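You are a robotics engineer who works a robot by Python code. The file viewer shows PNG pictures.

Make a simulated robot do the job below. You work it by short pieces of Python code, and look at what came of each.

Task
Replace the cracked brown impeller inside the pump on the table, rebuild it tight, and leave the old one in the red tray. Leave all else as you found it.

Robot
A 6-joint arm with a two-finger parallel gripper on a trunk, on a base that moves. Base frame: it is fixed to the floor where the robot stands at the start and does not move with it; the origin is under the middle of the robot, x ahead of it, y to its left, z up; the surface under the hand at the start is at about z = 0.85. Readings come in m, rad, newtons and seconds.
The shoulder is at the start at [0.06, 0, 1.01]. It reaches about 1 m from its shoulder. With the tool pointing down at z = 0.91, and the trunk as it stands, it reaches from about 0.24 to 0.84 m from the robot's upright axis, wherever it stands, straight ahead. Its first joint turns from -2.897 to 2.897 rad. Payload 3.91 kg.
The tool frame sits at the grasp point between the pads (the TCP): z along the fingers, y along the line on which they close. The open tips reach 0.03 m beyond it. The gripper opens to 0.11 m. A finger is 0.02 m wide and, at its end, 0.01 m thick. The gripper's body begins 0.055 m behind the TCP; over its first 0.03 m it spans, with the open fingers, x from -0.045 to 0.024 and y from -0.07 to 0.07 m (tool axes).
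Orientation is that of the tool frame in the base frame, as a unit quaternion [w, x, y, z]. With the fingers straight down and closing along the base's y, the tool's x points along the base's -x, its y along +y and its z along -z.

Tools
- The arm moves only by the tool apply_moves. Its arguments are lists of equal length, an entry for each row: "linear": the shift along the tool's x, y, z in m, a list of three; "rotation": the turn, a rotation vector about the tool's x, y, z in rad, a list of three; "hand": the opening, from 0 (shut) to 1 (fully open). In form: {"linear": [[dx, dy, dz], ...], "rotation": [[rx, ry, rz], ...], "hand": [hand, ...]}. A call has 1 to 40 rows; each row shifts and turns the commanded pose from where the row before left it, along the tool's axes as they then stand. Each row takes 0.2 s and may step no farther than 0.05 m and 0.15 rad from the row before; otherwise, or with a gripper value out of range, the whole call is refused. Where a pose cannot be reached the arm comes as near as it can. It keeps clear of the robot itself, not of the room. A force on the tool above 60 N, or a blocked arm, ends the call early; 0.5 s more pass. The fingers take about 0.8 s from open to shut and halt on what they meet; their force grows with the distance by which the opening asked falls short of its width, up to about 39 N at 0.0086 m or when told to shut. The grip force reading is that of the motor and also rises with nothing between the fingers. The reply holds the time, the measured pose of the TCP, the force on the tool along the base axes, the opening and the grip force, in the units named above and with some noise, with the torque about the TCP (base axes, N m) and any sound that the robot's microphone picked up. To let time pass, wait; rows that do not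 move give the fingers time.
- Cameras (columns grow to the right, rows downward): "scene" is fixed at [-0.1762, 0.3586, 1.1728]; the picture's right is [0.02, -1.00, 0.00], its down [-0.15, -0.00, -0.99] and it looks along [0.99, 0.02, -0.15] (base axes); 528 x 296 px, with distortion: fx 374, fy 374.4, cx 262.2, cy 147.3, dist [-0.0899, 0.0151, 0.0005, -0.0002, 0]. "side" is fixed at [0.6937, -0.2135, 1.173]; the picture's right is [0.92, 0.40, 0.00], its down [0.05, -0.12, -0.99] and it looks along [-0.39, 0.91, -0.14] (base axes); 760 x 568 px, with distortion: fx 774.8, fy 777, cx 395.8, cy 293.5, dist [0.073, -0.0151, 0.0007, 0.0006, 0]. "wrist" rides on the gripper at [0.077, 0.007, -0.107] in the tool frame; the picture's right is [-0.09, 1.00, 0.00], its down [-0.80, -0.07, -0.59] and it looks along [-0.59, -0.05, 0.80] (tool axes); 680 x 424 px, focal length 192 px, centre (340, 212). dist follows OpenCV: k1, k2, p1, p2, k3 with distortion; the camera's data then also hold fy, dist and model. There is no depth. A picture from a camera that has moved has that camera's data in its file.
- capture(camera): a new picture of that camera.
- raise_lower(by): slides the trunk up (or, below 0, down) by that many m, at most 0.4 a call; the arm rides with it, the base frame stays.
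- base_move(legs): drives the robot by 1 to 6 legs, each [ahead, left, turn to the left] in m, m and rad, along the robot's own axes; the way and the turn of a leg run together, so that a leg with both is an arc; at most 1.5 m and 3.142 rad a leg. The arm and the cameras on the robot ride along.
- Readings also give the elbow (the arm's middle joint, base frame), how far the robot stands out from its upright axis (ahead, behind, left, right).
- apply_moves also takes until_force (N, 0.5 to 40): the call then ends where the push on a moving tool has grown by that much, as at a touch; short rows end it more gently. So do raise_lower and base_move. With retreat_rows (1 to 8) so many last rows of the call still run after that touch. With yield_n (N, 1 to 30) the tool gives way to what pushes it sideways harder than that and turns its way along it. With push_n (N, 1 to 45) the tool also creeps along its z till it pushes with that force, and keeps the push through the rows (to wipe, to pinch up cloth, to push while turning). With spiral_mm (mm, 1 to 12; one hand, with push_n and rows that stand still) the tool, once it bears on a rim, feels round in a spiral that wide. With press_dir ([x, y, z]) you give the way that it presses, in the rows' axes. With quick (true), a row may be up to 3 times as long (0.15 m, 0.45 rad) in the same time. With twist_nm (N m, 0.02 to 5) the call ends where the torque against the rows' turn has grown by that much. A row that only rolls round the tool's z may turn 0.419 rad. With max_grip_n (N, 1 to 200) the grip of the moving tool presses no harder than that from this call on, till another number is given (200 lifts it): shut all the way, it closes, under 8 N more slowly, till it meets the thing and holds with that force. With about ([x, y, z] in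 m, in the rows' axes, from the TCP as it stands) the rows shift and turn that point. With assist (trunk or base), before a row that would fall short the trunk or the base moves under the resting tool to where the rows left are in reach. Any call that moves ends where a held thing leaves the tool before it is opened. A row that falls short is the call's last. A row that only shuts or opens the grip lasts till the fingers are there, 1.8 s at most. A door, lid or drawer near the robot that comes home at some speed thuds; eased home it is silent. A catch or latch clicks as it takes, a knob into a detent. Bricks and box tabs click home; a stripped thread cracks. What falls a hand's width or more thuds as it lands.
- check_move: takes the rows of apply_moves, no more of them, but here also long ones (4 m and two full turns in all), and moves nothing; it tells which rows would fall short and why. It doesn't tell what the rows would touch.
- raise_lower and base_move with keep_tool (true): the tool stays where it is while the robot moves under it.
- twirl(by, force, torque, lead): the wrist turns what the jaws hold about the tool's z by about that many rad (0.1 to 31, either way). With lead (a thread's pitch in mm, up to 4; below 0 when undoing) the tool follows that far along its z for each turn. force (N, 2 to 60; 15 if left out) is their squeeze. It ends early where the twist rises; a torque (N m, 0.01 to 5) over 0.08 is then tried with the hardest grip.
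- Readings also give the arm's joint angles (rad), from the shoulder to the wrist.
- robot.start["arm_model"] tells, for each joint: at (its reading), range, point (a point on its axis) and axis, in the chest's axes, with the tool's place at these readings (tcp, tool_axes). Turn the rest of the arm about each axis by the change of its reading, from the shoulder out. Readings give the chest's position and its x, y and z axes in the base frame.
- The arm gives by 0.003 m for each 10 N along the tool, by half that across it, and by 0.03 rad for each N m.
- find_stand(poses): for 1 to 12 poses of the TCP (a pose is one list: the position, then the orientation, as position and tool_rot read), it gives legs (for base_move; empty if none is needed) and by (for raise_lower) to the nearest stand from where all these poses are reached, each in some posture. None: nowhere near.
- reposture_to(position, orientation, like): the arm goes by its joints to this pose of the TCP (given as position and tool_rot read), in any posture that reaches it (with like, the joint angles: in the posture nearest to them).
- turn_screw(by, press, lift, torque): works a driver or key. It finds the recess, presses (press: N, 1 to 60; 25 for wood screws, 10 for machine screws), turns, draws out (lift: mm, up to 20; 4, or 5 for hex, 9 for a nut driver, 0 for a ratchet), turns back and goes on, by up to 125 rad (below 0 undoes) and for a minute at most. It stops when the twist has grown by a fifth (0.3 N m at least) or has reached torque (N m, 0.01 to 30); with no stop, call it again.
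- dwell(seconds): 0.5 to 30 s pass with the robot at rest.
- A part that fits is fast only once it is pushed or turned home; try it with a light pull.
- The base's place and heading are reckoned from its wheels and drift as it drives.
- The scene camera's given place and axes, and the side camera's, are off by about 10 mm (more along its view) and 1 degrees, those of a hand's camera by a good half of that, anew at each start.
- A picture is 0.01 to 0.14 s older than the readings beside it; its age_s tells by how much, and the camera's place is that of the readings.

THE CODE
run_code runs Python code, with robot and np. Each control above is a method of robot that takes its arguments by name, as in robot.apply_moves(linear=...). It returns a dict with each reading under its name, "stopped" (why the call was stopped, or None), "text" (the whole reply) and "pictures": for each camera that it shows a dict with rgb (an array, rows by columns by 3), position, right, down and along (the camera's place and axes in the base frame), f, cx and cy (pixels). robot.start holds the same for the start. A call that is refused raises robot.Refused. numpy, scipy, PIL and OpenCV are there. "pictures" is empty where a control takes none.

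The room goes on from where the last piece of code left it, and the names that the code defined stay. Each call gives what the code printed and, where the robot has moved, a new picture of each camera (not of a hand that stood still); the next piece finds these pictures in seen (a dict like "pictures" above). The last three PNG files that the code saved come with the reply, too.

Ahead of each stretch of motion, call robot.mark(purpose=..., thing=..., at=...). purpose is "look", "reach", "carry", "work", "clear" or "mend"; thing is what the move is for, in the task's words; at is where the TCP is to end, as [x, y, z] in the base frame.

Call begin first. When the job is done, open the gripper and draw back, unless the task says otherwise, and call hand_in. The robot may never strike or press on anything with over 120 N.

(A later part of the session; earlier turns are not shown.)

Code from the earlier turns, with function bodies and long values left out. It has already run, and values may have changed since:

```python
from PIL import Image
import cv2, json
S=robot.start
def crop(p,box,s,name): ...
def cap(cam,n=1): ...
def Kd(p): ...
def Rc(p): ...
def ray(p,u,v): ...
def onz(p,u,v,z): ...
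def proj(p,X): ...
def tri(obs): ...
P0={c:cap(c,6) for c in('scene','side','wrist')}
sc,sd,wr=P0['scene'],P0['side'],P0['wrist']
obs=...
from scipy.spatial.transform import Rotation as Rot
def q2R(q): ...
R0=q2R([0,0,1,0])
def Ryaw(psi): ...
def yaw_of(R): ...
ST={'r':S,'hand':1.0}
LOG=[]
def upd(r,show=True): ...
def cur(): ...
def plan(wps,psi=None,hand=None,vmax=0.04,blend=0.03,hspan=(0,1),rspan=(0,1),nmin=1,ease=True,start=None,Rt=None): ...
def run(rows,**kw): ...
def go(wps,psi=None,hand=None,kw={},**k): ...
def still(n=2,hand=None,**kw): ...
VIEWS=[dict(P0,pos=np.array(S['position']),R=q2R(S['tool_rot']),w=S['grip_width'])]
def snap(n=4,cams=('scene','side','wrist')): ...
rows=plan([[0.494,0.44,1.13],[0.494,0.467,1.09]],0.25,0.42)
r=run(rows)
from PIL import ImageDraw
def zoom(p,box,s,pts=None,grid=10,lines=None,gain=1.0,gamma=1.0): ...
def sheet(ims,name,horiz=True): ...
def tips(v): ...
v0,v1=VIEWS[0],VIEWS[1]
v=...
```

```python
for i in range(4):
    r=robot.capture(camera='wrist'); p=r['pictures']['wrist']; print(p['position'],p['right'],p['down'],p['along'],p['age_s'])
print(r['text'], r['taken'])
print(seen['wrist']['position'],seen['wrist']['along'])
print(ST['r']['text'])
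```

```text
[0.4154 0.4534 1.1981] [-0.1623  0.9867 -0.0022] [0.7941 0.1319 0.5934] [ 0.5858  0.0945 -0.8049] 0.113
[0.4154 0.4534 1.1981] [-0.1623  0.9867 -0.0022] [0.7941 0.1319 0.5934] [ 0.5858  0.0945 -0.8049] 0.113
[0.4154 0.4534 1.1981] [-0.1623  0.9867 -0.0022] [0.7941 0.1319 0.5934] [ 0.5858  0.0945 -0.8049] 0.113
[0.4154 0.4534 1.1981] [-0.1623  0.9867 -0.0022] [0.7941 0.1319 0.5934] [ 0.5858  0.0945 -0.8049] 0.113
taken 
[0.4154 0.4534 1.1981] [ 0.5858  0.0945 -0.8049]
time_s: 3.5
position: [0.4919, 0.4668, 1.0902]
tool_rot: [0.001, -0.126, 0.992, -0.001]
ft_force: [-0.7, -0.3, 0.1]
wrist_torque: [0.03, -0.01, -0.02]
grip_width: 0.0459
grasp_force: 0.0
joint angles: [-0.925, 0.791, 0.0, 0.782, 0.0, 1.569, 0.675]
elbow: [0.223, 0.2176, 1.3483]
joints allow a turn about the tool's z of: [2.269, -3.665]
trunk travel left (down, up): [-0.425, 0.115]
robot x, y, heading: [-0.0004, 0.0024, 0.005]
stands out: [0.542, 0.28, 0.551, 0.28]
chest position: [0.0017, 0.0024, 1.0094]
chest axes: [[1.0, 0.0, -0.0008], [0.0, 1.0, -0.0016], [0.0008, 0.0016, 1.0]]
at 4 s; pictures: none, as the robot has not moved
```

```python
from scipy.optimize import least_squares
sheet([zoom(v1['wrist'],(110,135,170,215),8),zoom(v0['wrist'],(470,70,650,195),6,gamma=.8)],'a.png')
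MOUNT_t=np.array([0.0775,0.0065,-0.1075]); 
U,_,Vt=np.linalg.svd(Rc(v0['wrist'])@v0['R']+Rc(v1['wrist'])@v1['R']); MOUNT_R=U@Vt
def camfix(p,d):
    q=dict(p); R=Rot.from_rotvec(d[3:]).as_matrix()@Rc(p)
    q['position']=np.array(p['position'])+Rc(p).T@d[:3]; q['right'],q['down'],q['along']=R; return q
def fc(v,s,c=0.005): return v['pos']+v['R']@np.array([0,s*(v['w']/2+c),0.03])
FO=[]  # (view,cam,side,u,v)
for vi,cam,s,du,dv in[(0,'side',-1,-11.4,6.3),(0,'side',1,-7.6,6.7),(1,'side',-1,-4.8,5.7),(1,'side',1,-4.3,5.5),(0,'scene',1,-8.1,-6.1),(0,'scene',-1,-5.8,-7.0),(1,'scene',1,-9.4,-4.4),(1,'scene',-1,-7.4,-5.0)]:
    u,w=proj(VIEWS[vi][cam],fc(VIEWS[vi],s))[0]; FO.append((vi,cam,s,u+du,w+dv))
WO=[(0,-1,1,272,188.3),(0,-1,-1,279,207),(0,1,1,416.3,176.7),(0,1,-1,413,199),(1,-1,1,312,185),(1,1,1,373,179.3)]
PO=[('A',0,'side',484.5,355.8),('B',0,'side',478.6,337.3),('C',0,'side',563.2,346.7),('A',0,'scene',207,167.5),('B',0,'scene',155.8,172.2),
('A',0,'wrist',531.7,139.6),('B',0,'wrist',625.6,103.9),('C',0,'wrist',563.9,177.2),('A',1,'wrist',335.4,175.6),('B',1,'wrist',432.3,157.5),
('port',0,'side',509.1,336.6),('port',0,'scene',179.2,162.5),('port',0,'wrist',581,144.6),
('Ab',0,'side',483.7,452),('Ab',0,'scene',208.3,215.2),('Ab',0,'wrist',488.4,123.7),('Ab',1,'wrist',337,145.3),
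('Bb',0,'scene',158.6,221.5),('Bb',0,'wrist',555,96),('Cb',0,'side',562,438.7),('Cb',0,'wrist',517.5,154.5),
('b1',0,'side',431.5,548.7),('b1',0,'scene',231.7,264),('b1',0,'wrist',443.4,96),('b1',1,'wrist',313.6,102),
('b2',0,'side',431.5,485.7),('b2',0,'scene',146.7,278.3),('b2',0,'wrist',537.8,50.8),('b2',1,'wrist',412.5,79),
('b3',0,'side',598.7,551.2),('b3',0,'scene',213.6,234.3),('b3',0,'wrist',453.4,164.4),
('imp',0,'scene',382.5,210.2),('imp',0,'wrist',290.7,209.3),
('matc',0,'scene',377.5,237),('matc',0,'wrist',299.3,169.2)]
FREE=['b1','b2','b3','imp','matc']
def unpack(x):
    m={'scene':x[0:6],'side':x[6:12],'wrist':x[12:18],'c':x[18],'c2':x[19],'pump':x[20:27]}
    cx,cy,r,th,zt,zf,zp=m['pump']; pts={'port':np.array([cx,cy,zp])}
    for i,k in enumerate('ACB'):
        a=th+i*2*np.pi/3; pts[k]=np.array([cx+r*np.cos(a),cy+r*np.sin(a),zt]); pts[k+'b']=np.array([*pts[k][:2],zf])
    for i,k in enumerate(FREE): pts[k]=x[27+3*i:30+3*i]
    m['pts']=pts; m['dv']=x[27+3*len(FREE):].reshape(-1,6); return m
def vpose(m,vi):
    v=VIEWS[vi]; d=m['dv'][USE.index(vi)]; return v['pos']+d[:3],Rot.from_rotvec(d[3:]).as_matrix()@v['R']
def wcam(m,pos,R,p):
    q=dict(p); q['position']=pos+R@MOUNT_t; q['right'],q['down'],q['along']=MOUNT_R@R.T; return camfix(q,m['wrist'])
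def getcam(m,vi,cam):
    if cam=='wrist': return wcam(m,*vpose(m,vi),VIEWS[vi]['wrist'])
    return camfix(P0[cam],m[cam])
def resid(x,rep=False):
    m=unpack(x); R=[];names=[]
    for vi,cam,s,u,w in FO:
        pos,Rv=vpose(m,vi); X=pos+Rv@np.array([0,s*(VIEWS[vi]['w']/2+m['c']),0.03]); R.append((proj(getcam(m,vi,cam),X)[0]-[u,w])/0.4); names.append(('f',vi,cam,s))
    for vi,s,sx,u,w in WO:
        pos,Rv=vpose(m,vi); X=pos+Rv@np.array([sx*0.0095,s*(VIEWS[vi]['w']/2+m['c2']),0.0297]); R.append((proj(getcam(m,vi,'wrist'),X)[0]-[u,w])/0.8); names.append(('w',vi,s,sx))
    for k,vi,cam,u,w in PO:
        sg=0.8 if k[0]=='b' or k[-1]=='b' else 0.4
        R.append((proj(getcam(m,vi,cam),m['pts'][k])[0]-[u,w])/sg); names.append((k,vi,cam))
    if rep:
        for n,r_ in zip(names,R):
            if np.abs(r_).max()>1.8: print(n,r_.round(1))
    for c in('scene','side'): R.append(m[c]/np.array([.008,.008,.015,.015,.015,.015]))
    R.append(m['wrist']/np.array([.004,.004,.008,.009,.009,.009]))
    R.append((m['dv']/np.array([.0005]*3+[.002]*3)).ravel())
    R.append([(m['pts']['b1'][2]-m['pts']['b2'][2])/.0005,(m['pts']['b1'][2]-m['pts']['b3'][2])/.0005])
    return np.concatenate(R)
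USE=[0,1]
def fit():
    init={'b1':[.461,.421,.854],'b2':[.407,.564,.854],'b3':[.6,.475,.854],'imp':[.667,.089,.88],'matc':[.58,.12,.853]}
    x0=np.r_[np.zeros(18),.006,.001,.502,.52,.054,-1.71,1.025,.935,1.035,np.concatenate([init[k] for k in FREE]),np.zeros(6*len(USE))]
    s=least_squares(resid,x0,loss='soft_l1',f_scale=2,x_scale=0.01); m=unpack(s.x); resid(s.x,True)
    cov=np.linalg.inv(s.jac.T@s.jac); print('cost',s.cost,len(s.fun),'sd pump',np.sqrt(np.diag(cov))[20:27].round(4))
    for k in('scene','side','wrist','c','c2','pump','dv'): print(k,np.round(m[k],4))
    for k,X in m['pts'].items(): print(k,X.round(4))
    return m
M=fit()
```

```text
('port', 0, 'wrist') [-3.   1.8]
cost 20.89277559467588 132 sd pump [0.0006 0.0007 0.0002 0.0043 0.0006 0.001  0.0007]
scene [ 0.0069  0.0034  0.0097  0.0088 -0.0097 -0.0132]
side [ 0.0063  0.0008  0.0016 -0.0092  0.0023 -0.0061]
wrist [-0.0015 -0.003   0.0002 -0.0018  0.005   0.0025]
c 0.0061
c2 0.0015
pump [ 0.5032  0.5107  0.0521 -1.733   1.0257  0.9357  1.0355]
dv [[-0.0002 -0.0001 -0.0002 -0.0015  0.0002  0.0005]
 [ 0.0002  0.0001  0.0003 -0.0001 -0.0003 -0.0002]]
port [0.5032 0.5107 1.0355]
A [0.4948 0.4593 1.0257]
Ab [0.4948 0.4593 0.9357]
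C [0.5519 0.5292 1.0257]
Cb [0.5519 0.5292 0.9357]
B [0.4629 0.5437 1.0257]
Bb [0.4629 0.5437 0.9357]
b1 [0.4596 0.415  0.8563]
b2 [0.4068 0.5545 0.8563]
b3 [0.5979 0.4675 0.8565]
imp [0.6726 0.078  0.8812]
matc [0.5805 0.1154 0.8532]
at 4 s; pictures: a.png
```

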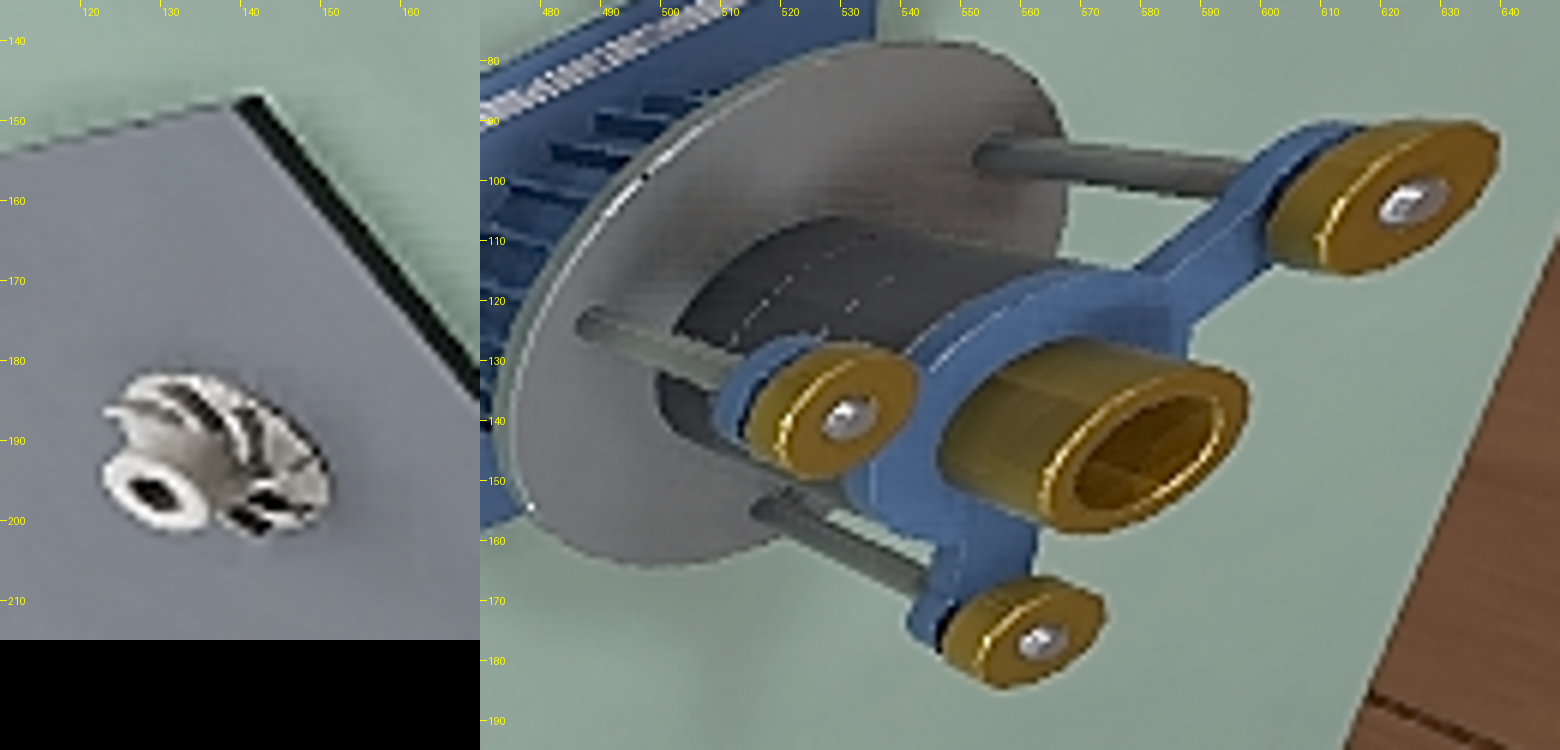

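```python
PO+= [('imp',1,'wrist',129,196.5),('matc',1,'wrist',139.5,147.7)]
M=fit()
SD=getcam(M,0,'side'); SC=getcam(M,0,'scene')
def circ(c,r,z,n=48): 
    a=np.linspace(0,2*np.pi,n); return np.c_[c[0]+r*np.cos(a),c[1]+r*np.sin(a),np.full(n,z)]
def zat(cam,xy,v,r=0):
    # height at which the near edge (radius r) of a circle at xy shows in row v
    o=np.array(cam['position']); d=o[:2]-np.array(xy[:2]); q=np.array(xy[:2])+d/np.linalg.norm(d)*r
    zs=np.linspace(0.8,1.25,451); vs=proj(cam,np.c_[np.tile(q,(451,1)),zs])[:,1]; return float(np.interp(v,vs[::-1],zs[::-1]))
A,B,C,PC=[M['pts'][k] for k in('A','B','C','port')]
print('nut top',zat(SD,A,361.5,.013),'nut body bottom',zat(SD,A,372,.013),'ear top',zat(SD,A,376.5,.012),'ear bottom',zat(SD,A,384.3,.012))
print('port top',zat(SD,PC,339.8,.016),'port bottom',zat(SD,PC,366,.016))
print('rings',[zat(SD,PC,v,.024) for v in(378.3,401.3,424.5,446.3)])
L=[circ(n,.0128,z) for n in(A,B,C) for z in(1.0233,1.0135)]+[circ(PC,.016,z) for z in(1.0355,1.010)]+[circ(PC,.0238,z) for z in(.9357,.9577,.9797,1.0017)]
sheet([zoom(v1['side'],(455,322,590,460),7,lines=[proj(SD,l) for l in L])],'a.png')
sheet([zoom(v1['wrist'],(310,120,460,220),7,lines=[proj(getcam(M,1,'wrist'),l) for l in L])],'b.png')
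```

```text
('port', 0, 'wrist') [-3.   1.8]
cost 22.131685533319388 136 sd pump [0.0006 0.0007 0.0002 0.0043 0.0006 0.0009 0.0007]
scene [ 0.0082  0.0034  0.0097  0.0087 -0.0079 -0.0128]
side [ 0.0063  0.0004  0.002  -0.0086  0.0022 -0.0059]
wrist [-0.0018 -0.0031  0.0005 -0.0017  0.0038  0.0016]
c 0.0061
c2 0.0014
pump [ 0.5032  0.5108  0.0521 -1.7332  1.0257  0.9357  1.0355]
dv [[-0.0002 -0.     -0.0002 -0.0022 -0.0001  0.0011]
 [ 0.0001  0.0001  0.0002  0.0004  0.0001 -0.0008]]
port [0.5032 0.5108 1.0355]
A [0.4948 0.4594 1.0257]
Ab [0.4948 0.4594 0.9357]
C [0.5519 0.5292 1.0257]
Cb [0.5519 0.5292 0.9357]
B [0.4629 0.5437 1.0257]
Bb [0.4629 0.5437 0.9357]
b1 [0.4596 0.4151 0.8562]
b2 [0.4069 0.5547 0.8562]
b3 [0.5979 0.4677 0.8565]
imp [0.6736 0.0783 0.8808]
matc [0.5805 0.1156 0.854 ]
nut top 1.0233365000938266 nut body bottom 1.0137773655261848 ear top 1.0094351344250192 ear bottom 1.002297344623844
port top 1.0351490502537142 port bottom 1.0099813928287695
rings [1.000011002078828, 0.9779380464316814, 0.9555423400748038, 0.9343844978383479]
at 4 s; pictures: a.png, b.png
```

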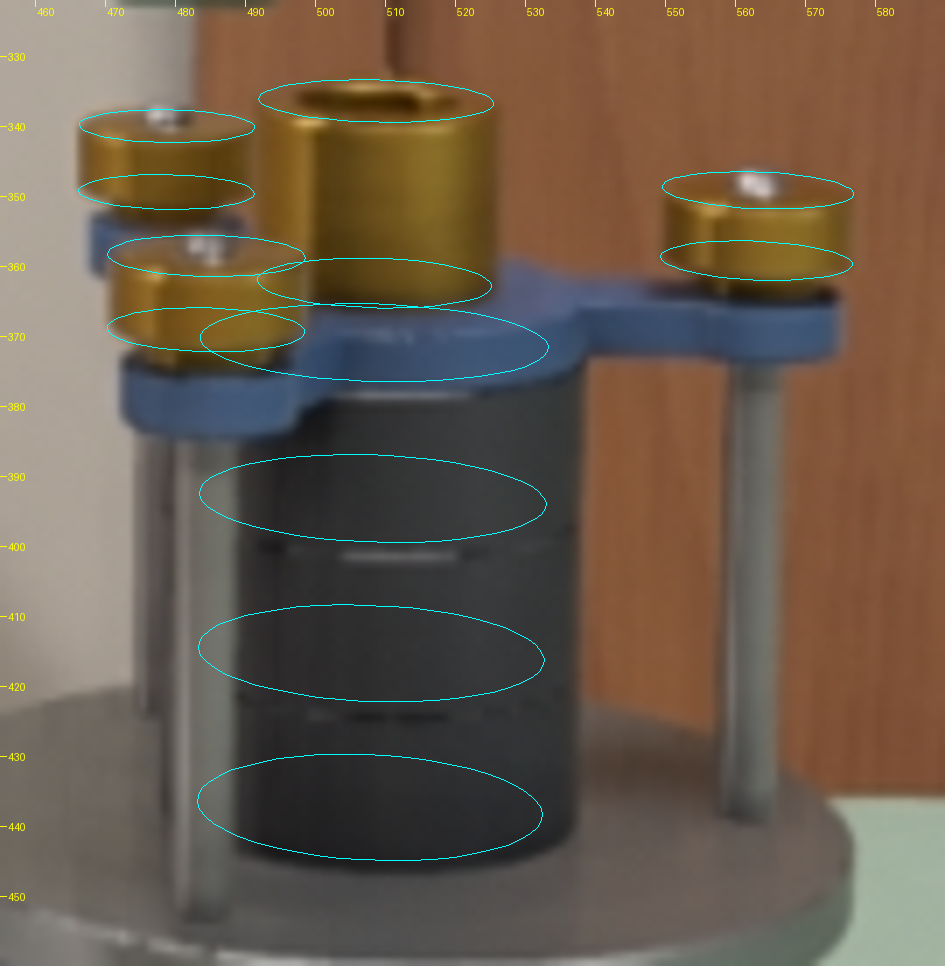

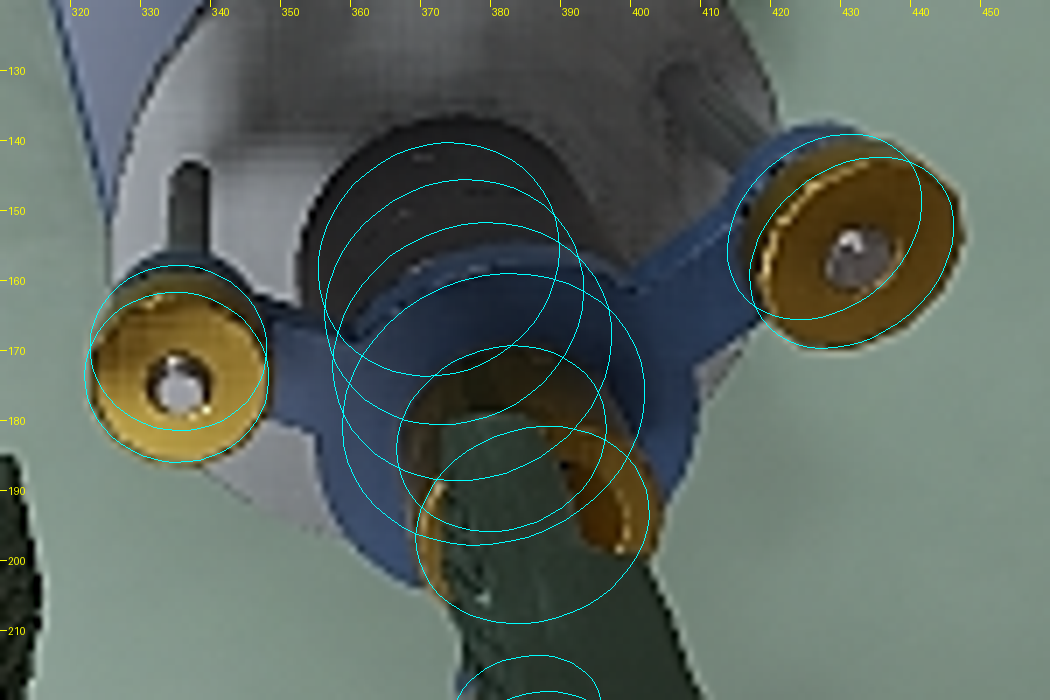

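```python
PSI=0.25
tgt=[A[0],A[1],1.042]
robot.mark(purpose='reach',thing='first thumb nut of the pump',at=tgt)
r=go([[A[0],A[1],1.072],tgt],PSI,0.33,vmax=0.014,blend=0.01,hspan=(0,0.5))
v=snap(); 
def camtool(v):
    p=v['wrist']; R=(MOUNT_R.T@Rc(p)).T; pos=p['position']-R@MOUNT_t; return pos,R
print(camtool(v)[0].round(4),camtool(v)[1][:,2].round(4))
def look3(v,name='a.png',c=None,s=1):
    c=v['pos']+v['R']@np.array([0,0,0.025]) if c is None else np.array(c)
    ims=[]
    for cam,hw,hh,z in((SD,45,45,6),(SC,27,27,10)):
        u,w=proj(cam,c)[0]; k='side' if cam is SD else 'scene'
        if 0<u<cam['rgb'].shape[1] and 0<w<cam['rgb'].shape[0]: ims.append(zoom(v[k],(int(u-hw),int(w-hh),int(u-hw)+2*hw,int(w-hh)+2*hh),z))
    ims.append(zoom(v['wrist'],(290,135,398,243),5,gamma=.8)); sheet(ims,name)
look3(v)
```

```text
t 5.0 pos [0.4968, 0.4585, 1.0439] yaw 0.251 zaxis [-0.0037 -0.0025 -1.    ] F [-0.5, 0.0, -0.3] T [0.0, 0.0, 0.0] w 0.0364 g 0.1 j7 0.663 stop: None
    joints allow a turn about the tool's z of: [2.269, -3.665]
view 2
[0.4956 0.4586 1.0443] [-6.0e-04 -3.7e-03 -1.0e+00]
at 5 s; pictures: scene, wrist, side, a.png
```

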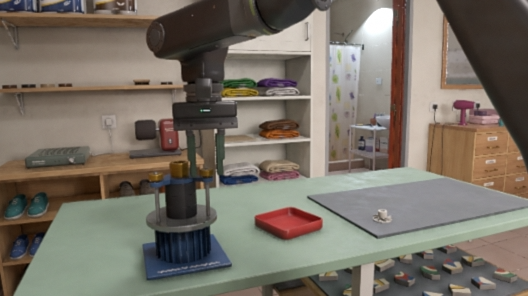

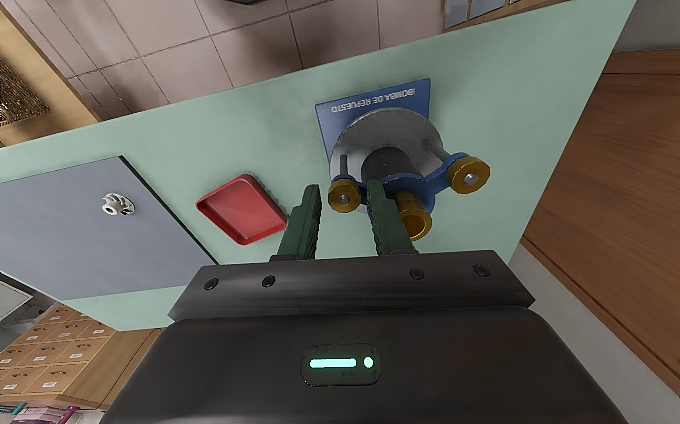

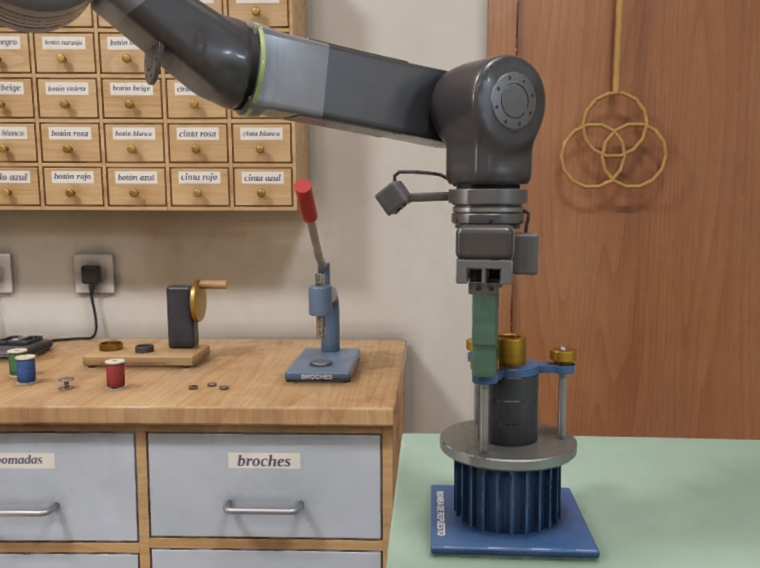

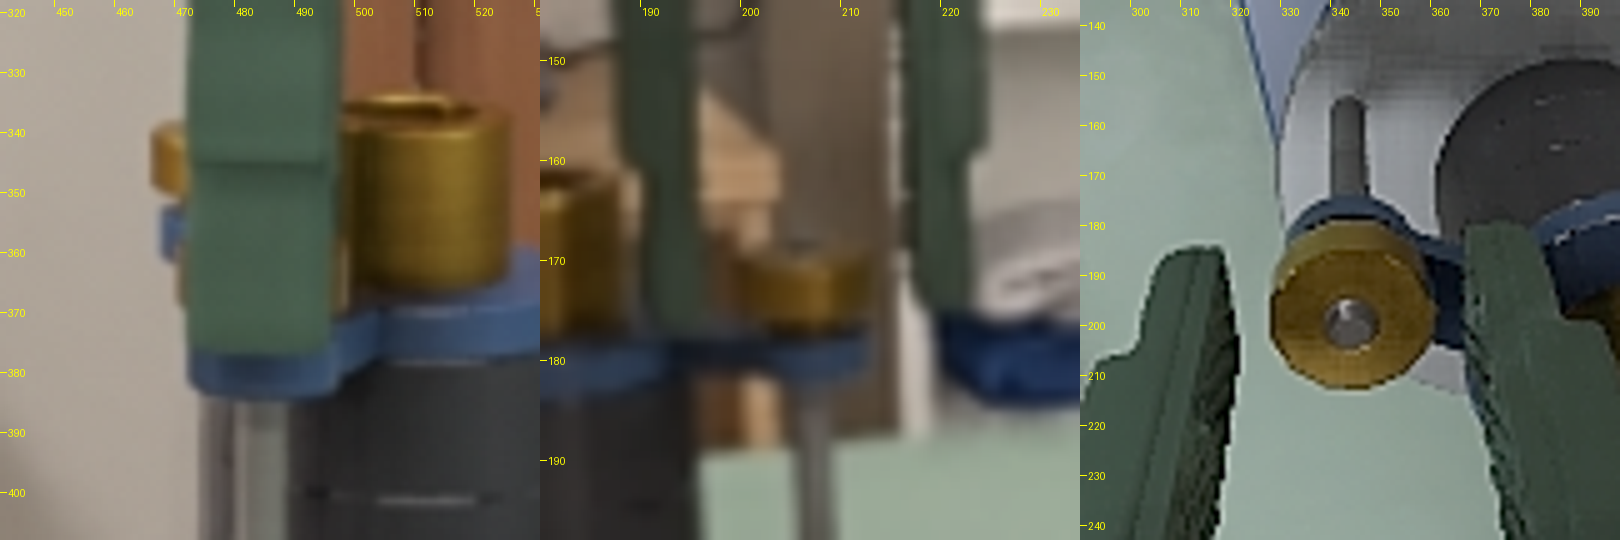

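```python
v2=VIEWS[2]
for nm,(pos,R) in (('reading',(v2['pos'],v2['R'])),('cam',camtool(v2))):
    W=wcam(M,pos,R,v2['wrist']); vv=dict(v2,pos=pos,R=R)
    print(nm,'A tip pred',proj(W,A).round(1),'B',proj(W,B).round(1),'finger side',proj(SD,fc(vv,-1,.0061)).round(1),'scene',proj(SC,[fc(vv,1,.0061),fc(vv,-1,.0061)]).round(1).tolist())
    print('  A from picture',onz(W,344.2,200,1.0257).round(4))
for i in (0,1): print(i,VIEWS[i]['pos'],camtool(VIEWS[i])[0].round(4),vpose(M,i)[0].round(4))
W=wcam(M,*camtool(v2),v2['wrist'])
L=[circ(n,.0128,z) for n in(A,B) for z in(1.0235,)]+[circ(PC,.0165,1.0355),circ(PC,.028,.9357)]+[circ(n,.003,1.0257) for n in(A,B)]
sheet([zoom(v2['wrist'],(315,135,505,245),8,lines=[proj(W,l) for l in L],gamma=.8)],'a.png')
```

```text
reading A tip pred [[345.4 198.6]] B [[471.9 177.3]] finger side [[484.9 375.1]] scene [[194.1, 174.9], [220.8, 173.2]]
  A from picture [0.4961 0.4587 1.0257]
cam A tip pred [[345.  199.5]] B [[470.8 178.4]] finger side [[483.7 374.5]] scene [[193.9, 174.9], [220.6, 173.1]]
  A from picture [0.4953 0.4589 1.0257]
0 [0.4848 0.2244 1.168 ] [0.4838 0.2242 1.1682] [0.4846 0.2244 1.1678]
1 [0.4919 0.4668 1.0902] [0.4921 0.4663 1.0906] [0.492  0.4669 1.0904]
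at 5 s; pictures: a.png
```

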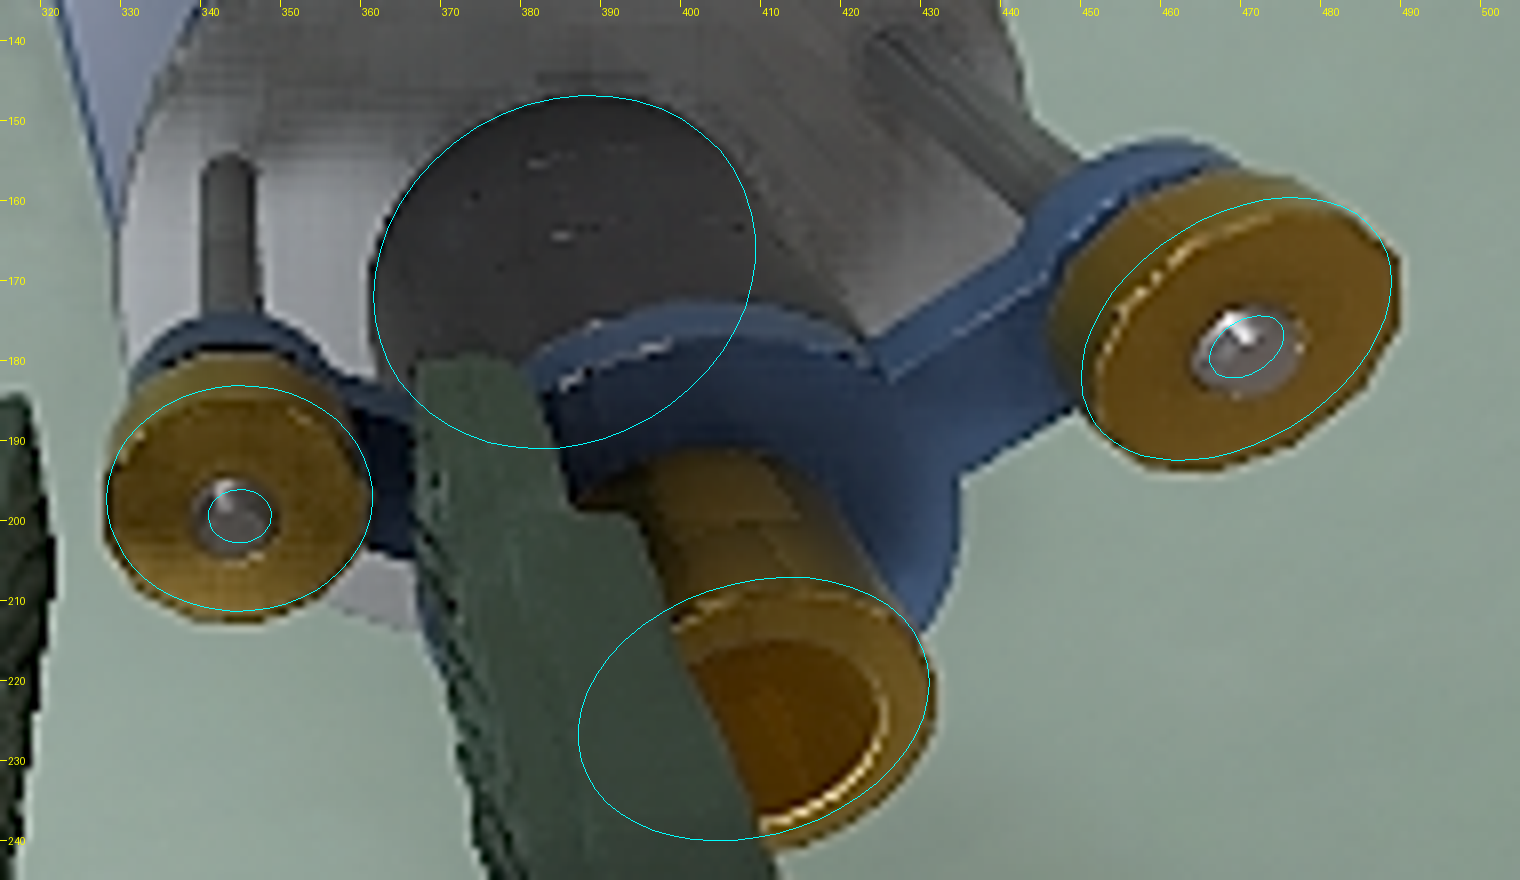

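```python
def shift(d,n=1,hand=None,dpsi=0,**kw):
    p,R=cur(); h=ST['hand'] if hand is None else hand
    return run(dict(linear=[(R.T@np.array(d)/n).tolist()]*n,rotation=[[0,0,-dpsi/n]]*n,hand=[h]*n),**kw)
robot.mark(purpose='work',thing='first thumb nut of the pump',at=[A[0],A[1],1.043])
p,R=cur()
r=run(dict(linear=[(R.T@np.array([-0.0004,0.0002,-0.001])).tolist()]+[[0,0,0]]*3,rotation=[[0,0,0]]*4,hand=[0.29,0,0,0]),max_grip_n=30)
v=snap(); print(camtool(v)[0].round(4)); look3(v)
```

```text
t 6.4 pos [0.4936, 0.4596, 1.0427] yaw 0.249 zaxis [-0.0045  0.0035 -1.    ] F [-0.5, -1.5, -1.4] T [-0.02, 0.01, 0.0] w 0.0247 g 27.4 j7 0.663 stop: None
    mean force: [0.38, -1.22, 0.26] | joints allow a turn about the tool's z of: [2.269, -3.665]
view 3
[0.4943 0.459  1.0418]
at 6 s; pictures: scene, wrist, side, a.png
```

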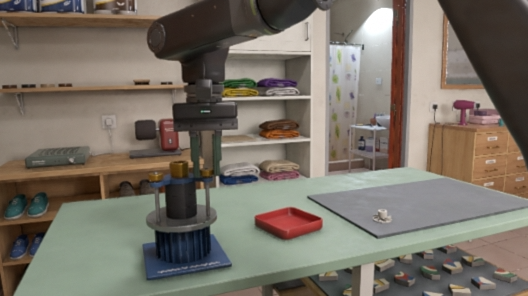

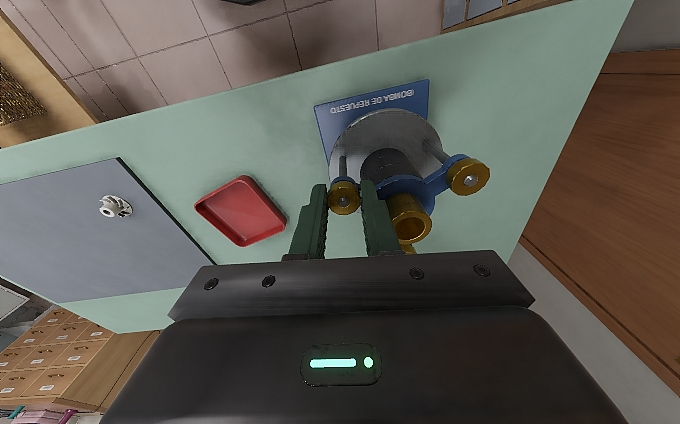

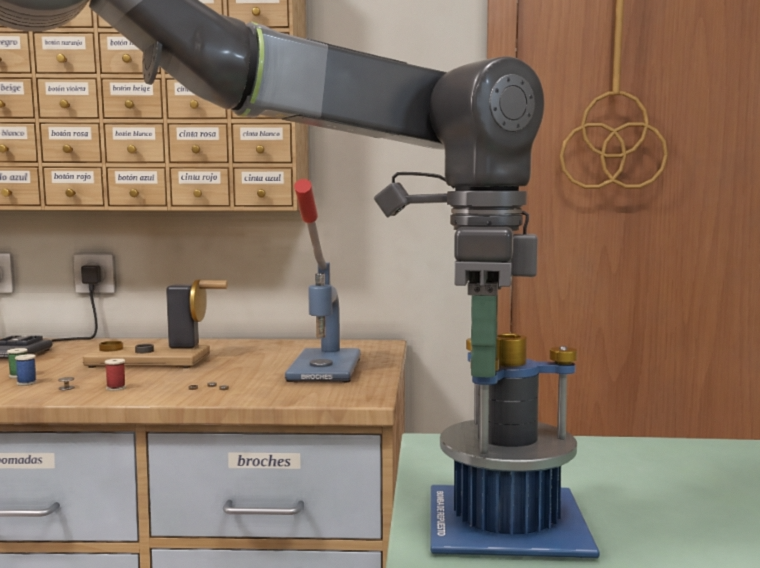

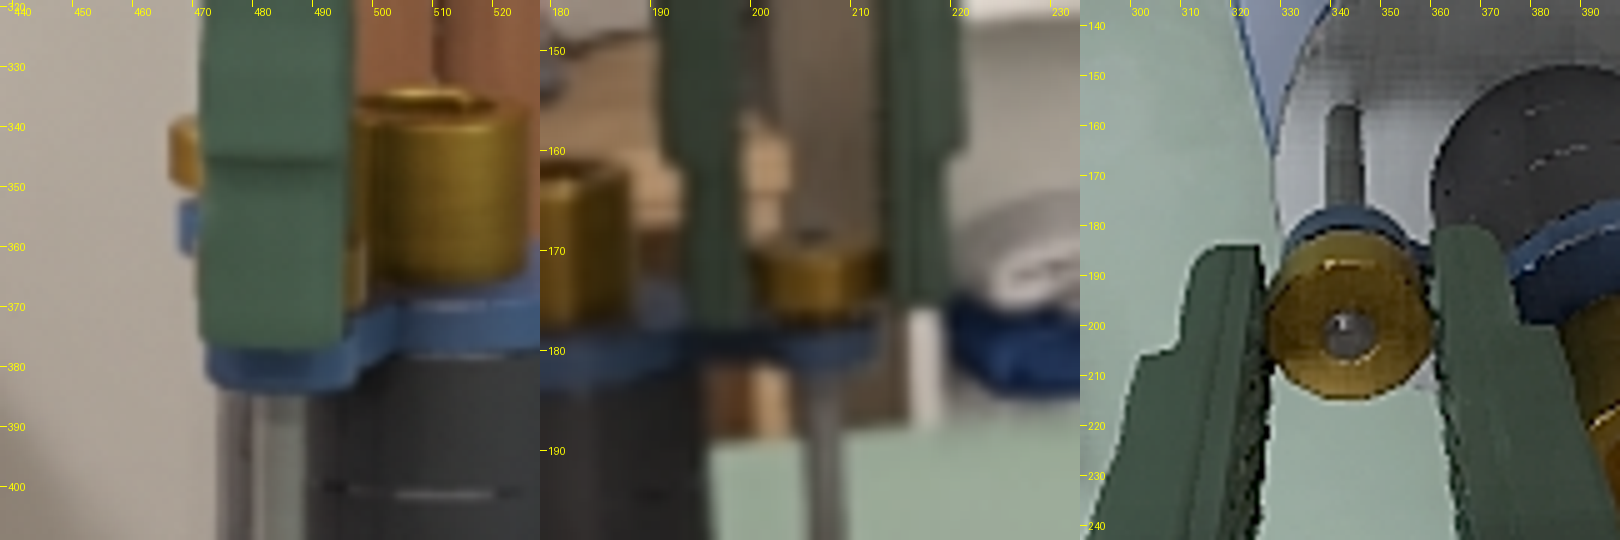

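```python
r=robot.twirl(by=-12.6,force=20,torque=0.8,lead=-1.25); upd(r); ST['hand']=r['grip_width']/0.11
v=snap(); print(camtool(v)[0].round(4)); look3(v)
```

```text
t 53.8 pos [0.4971, 0.4609, 1.0451] yaw -2.857 zaxis [-0.0147 -0.0102 -0.9998] F [-0.5, -0.2, 0.4] T [-0.03, -0.02, -0.01] w 0.0388 g 0.1 j7 -2.513 stop: None
    mean force: [-0.18, 0.02, -0.09] | fingers rolled: -12.601 | strokes: 5
view 4
[0.4965 0.4579 1.0441]
at 54 s; pictures: scene, wrist, side, a.png
```

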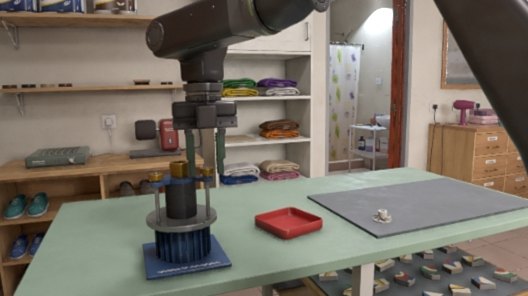

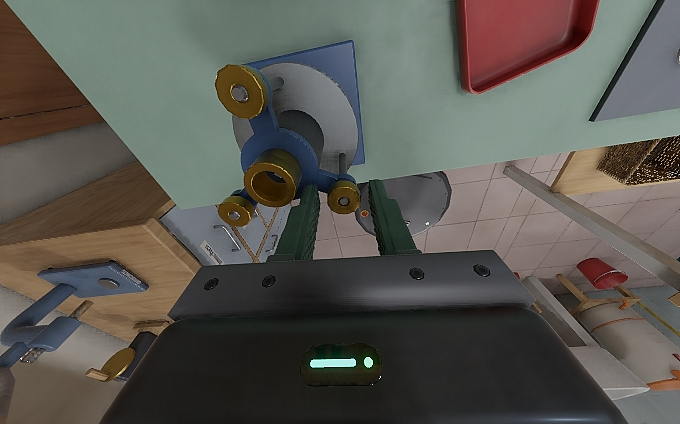

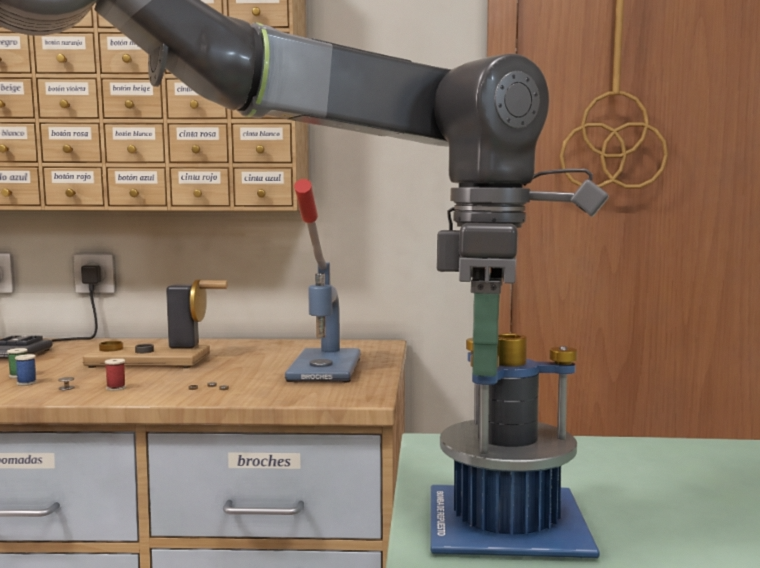

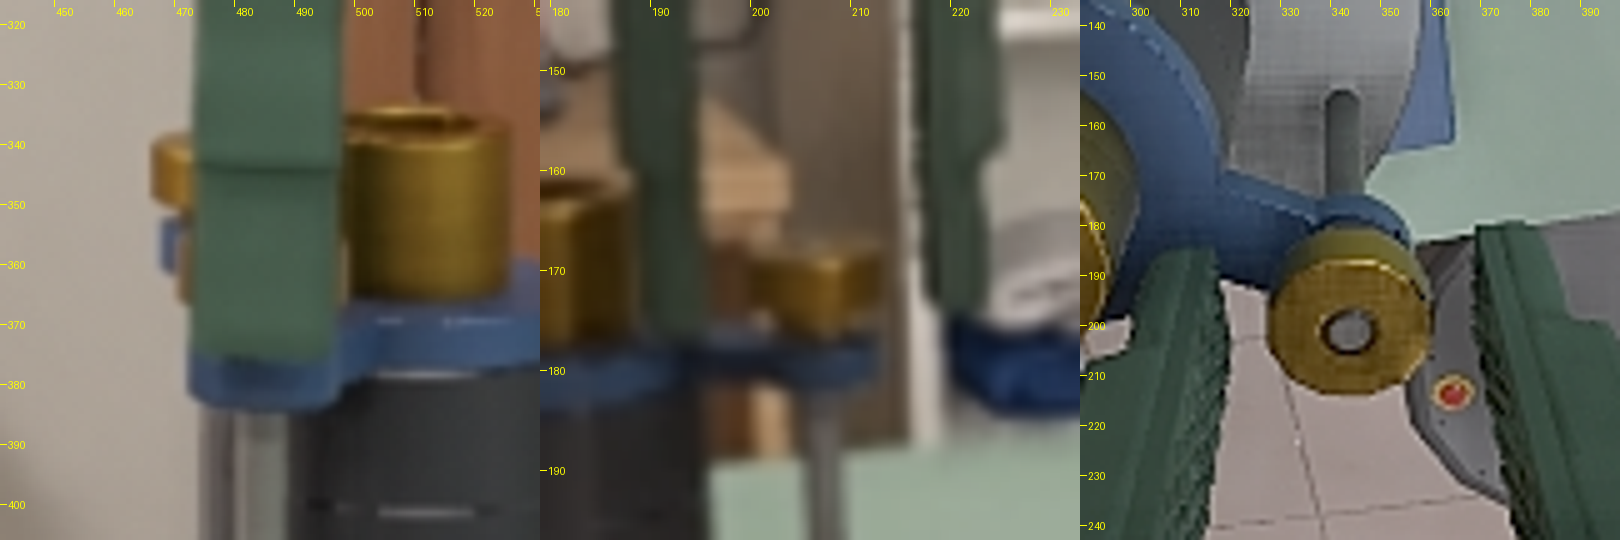

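```python
import time
t0=time.time()
r=robot.twirl(by=-31,force=15,lead=-1.25); upd(r); ST['hand']=r['grip_width']/0.11
print(time.time()-t0)
v=snap(); print(camtool(v)[0].round(4)); look3(v)
```

```text
t 108.9 pos [0.4953, 0.4592, 1.0509] yaw -2.850 zaxis [-0.0211 -0.0213 -0.9995] F [0.7, -0.4, -1.1] T [0.01, 0.03, 0.0] w 0.0243 g 13.8 j7 -2.52 stop: it has come off its thread and is still held
    fingers rolled: -12.566 | strokes: 5 | stopped: it has come off its thread and is still held
55.391566038131714
view 5
[0.4958 0.4578 1.0505]
at 109 s; pictures: scene, wrist, side, a.png
```

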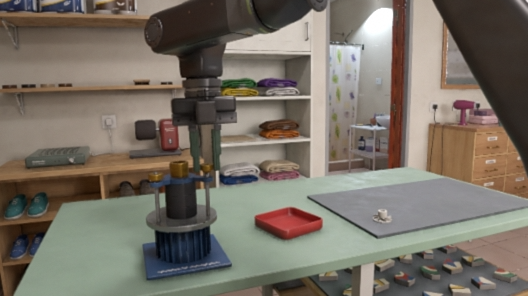

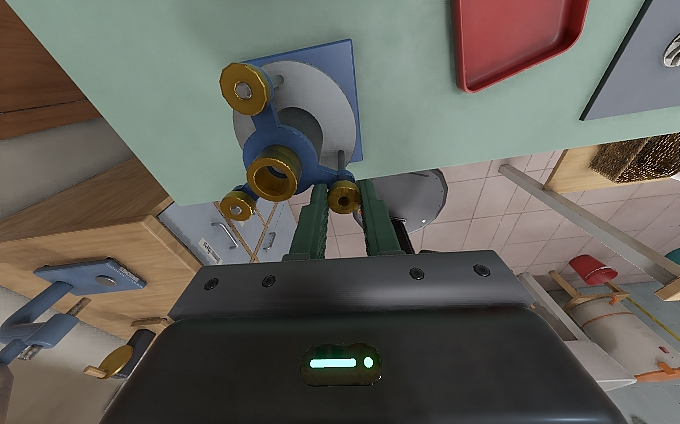

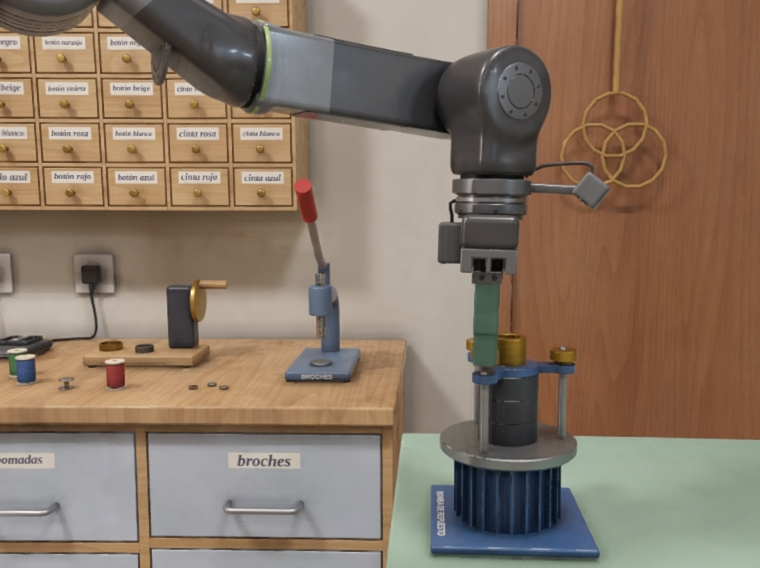

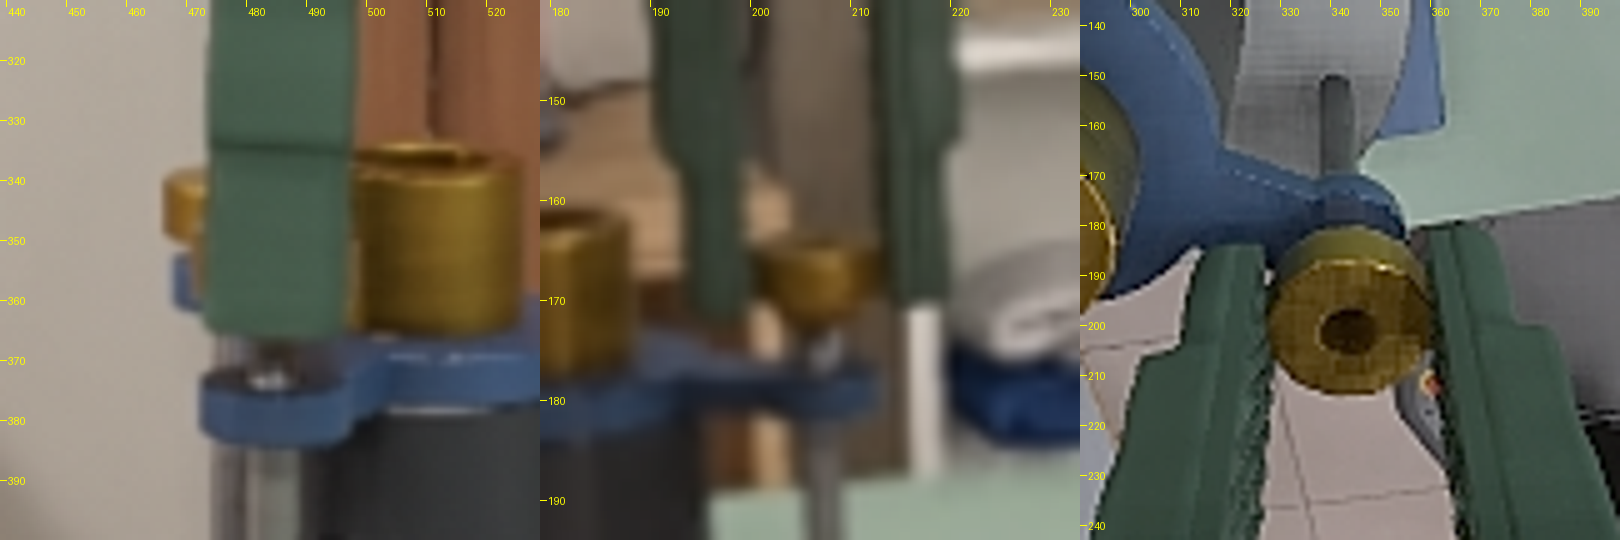

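```python
def topdown(cam,z,x0=0.25,x1=1.0,y0=-0.35,y1=0.9,s=900):
    xs=np.arange(x1,x0,-1/s); ys=np.arange(y1,y0,-1/s); X,Y=np.meshgrid(xs,ys,indexing='ij')
    P=np.c_[X.ravel(),Y.ravel(),np.full(X.size,z)]; uv=proj(cam,P).reshape(*X.shape,2).astype(np.float32)-0.5
    im=Image.fromarray(cv2.remap(cam['rgb'],uv[...,0],uv[...,1],cv2.INTER_CUBIC)); d=ImageDraw.Draw(im)
    for x in np.arange(np.ceil(x0*10)/10,x1,.1): d.line([(0,(x1-x)*s),(im.width,(x1-x)*s)],fill=(255,255,0)); d.text((2,(x1-x)*s),'x%.1f'%x,fill='red')
    for y in np.arange(np.ceil(y0*10)/10,y1,.1): d.line([((y1-y)*s,0),((y1-y)*s,im.height)],fill=(255,255,0)); d.text(((y1-y)*s+2,2),'y%.1f'%y,fill='red')
    for rr in(.8,):
        a=np.linspace(-.6,1.4,60); d.line([((y1-rr*np.sin(t))*s,(x1-rr*np.cos(t))*s) for t in a],fill='cyan')
    return im
sheet([topdown(getcam(M,0,'wrist'),0.85),topdown(getcam(M,1,'wrist'),0.85)],'a.png',False)
print(ST['r']['text'])
```

```text
time_s: 108.9
position: [0.4953, 0.4592, 1.0509]
tool_rot: [0.009, 0.989, 0.145, -0.012]
ft_force: [0.7, -0.4, -1.1]
wrist_torque: [0.01, 0.03, 0.0]
grip_width: 0.0243
grasp_force: 13.8
joint angles: [-0.913, 0.819, 0.0, 0.841, 0.003, 1.51, -2.52]
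elbow: [0.2316, 0.2209, 1.3434]
trunk travel left (down, up): [-0.425, 0.115]
robot x, y, heading: [-0.0004, 0.0024, 0.005]
stands out: [0.6, 0.28, 0.552, 0.28]
chest position: [0.0019, 0.0025, 1.0094]
chest axes: [[1.0, 0.0, -0.0009], [0.0, 1.0, -0.0018], [0.0009, 0.0018, 1.0]]
fingers rolled: -12.566
strokes: 5
stopped: it has come off its thread and is still held
at 109 s; pictures: a.png
```

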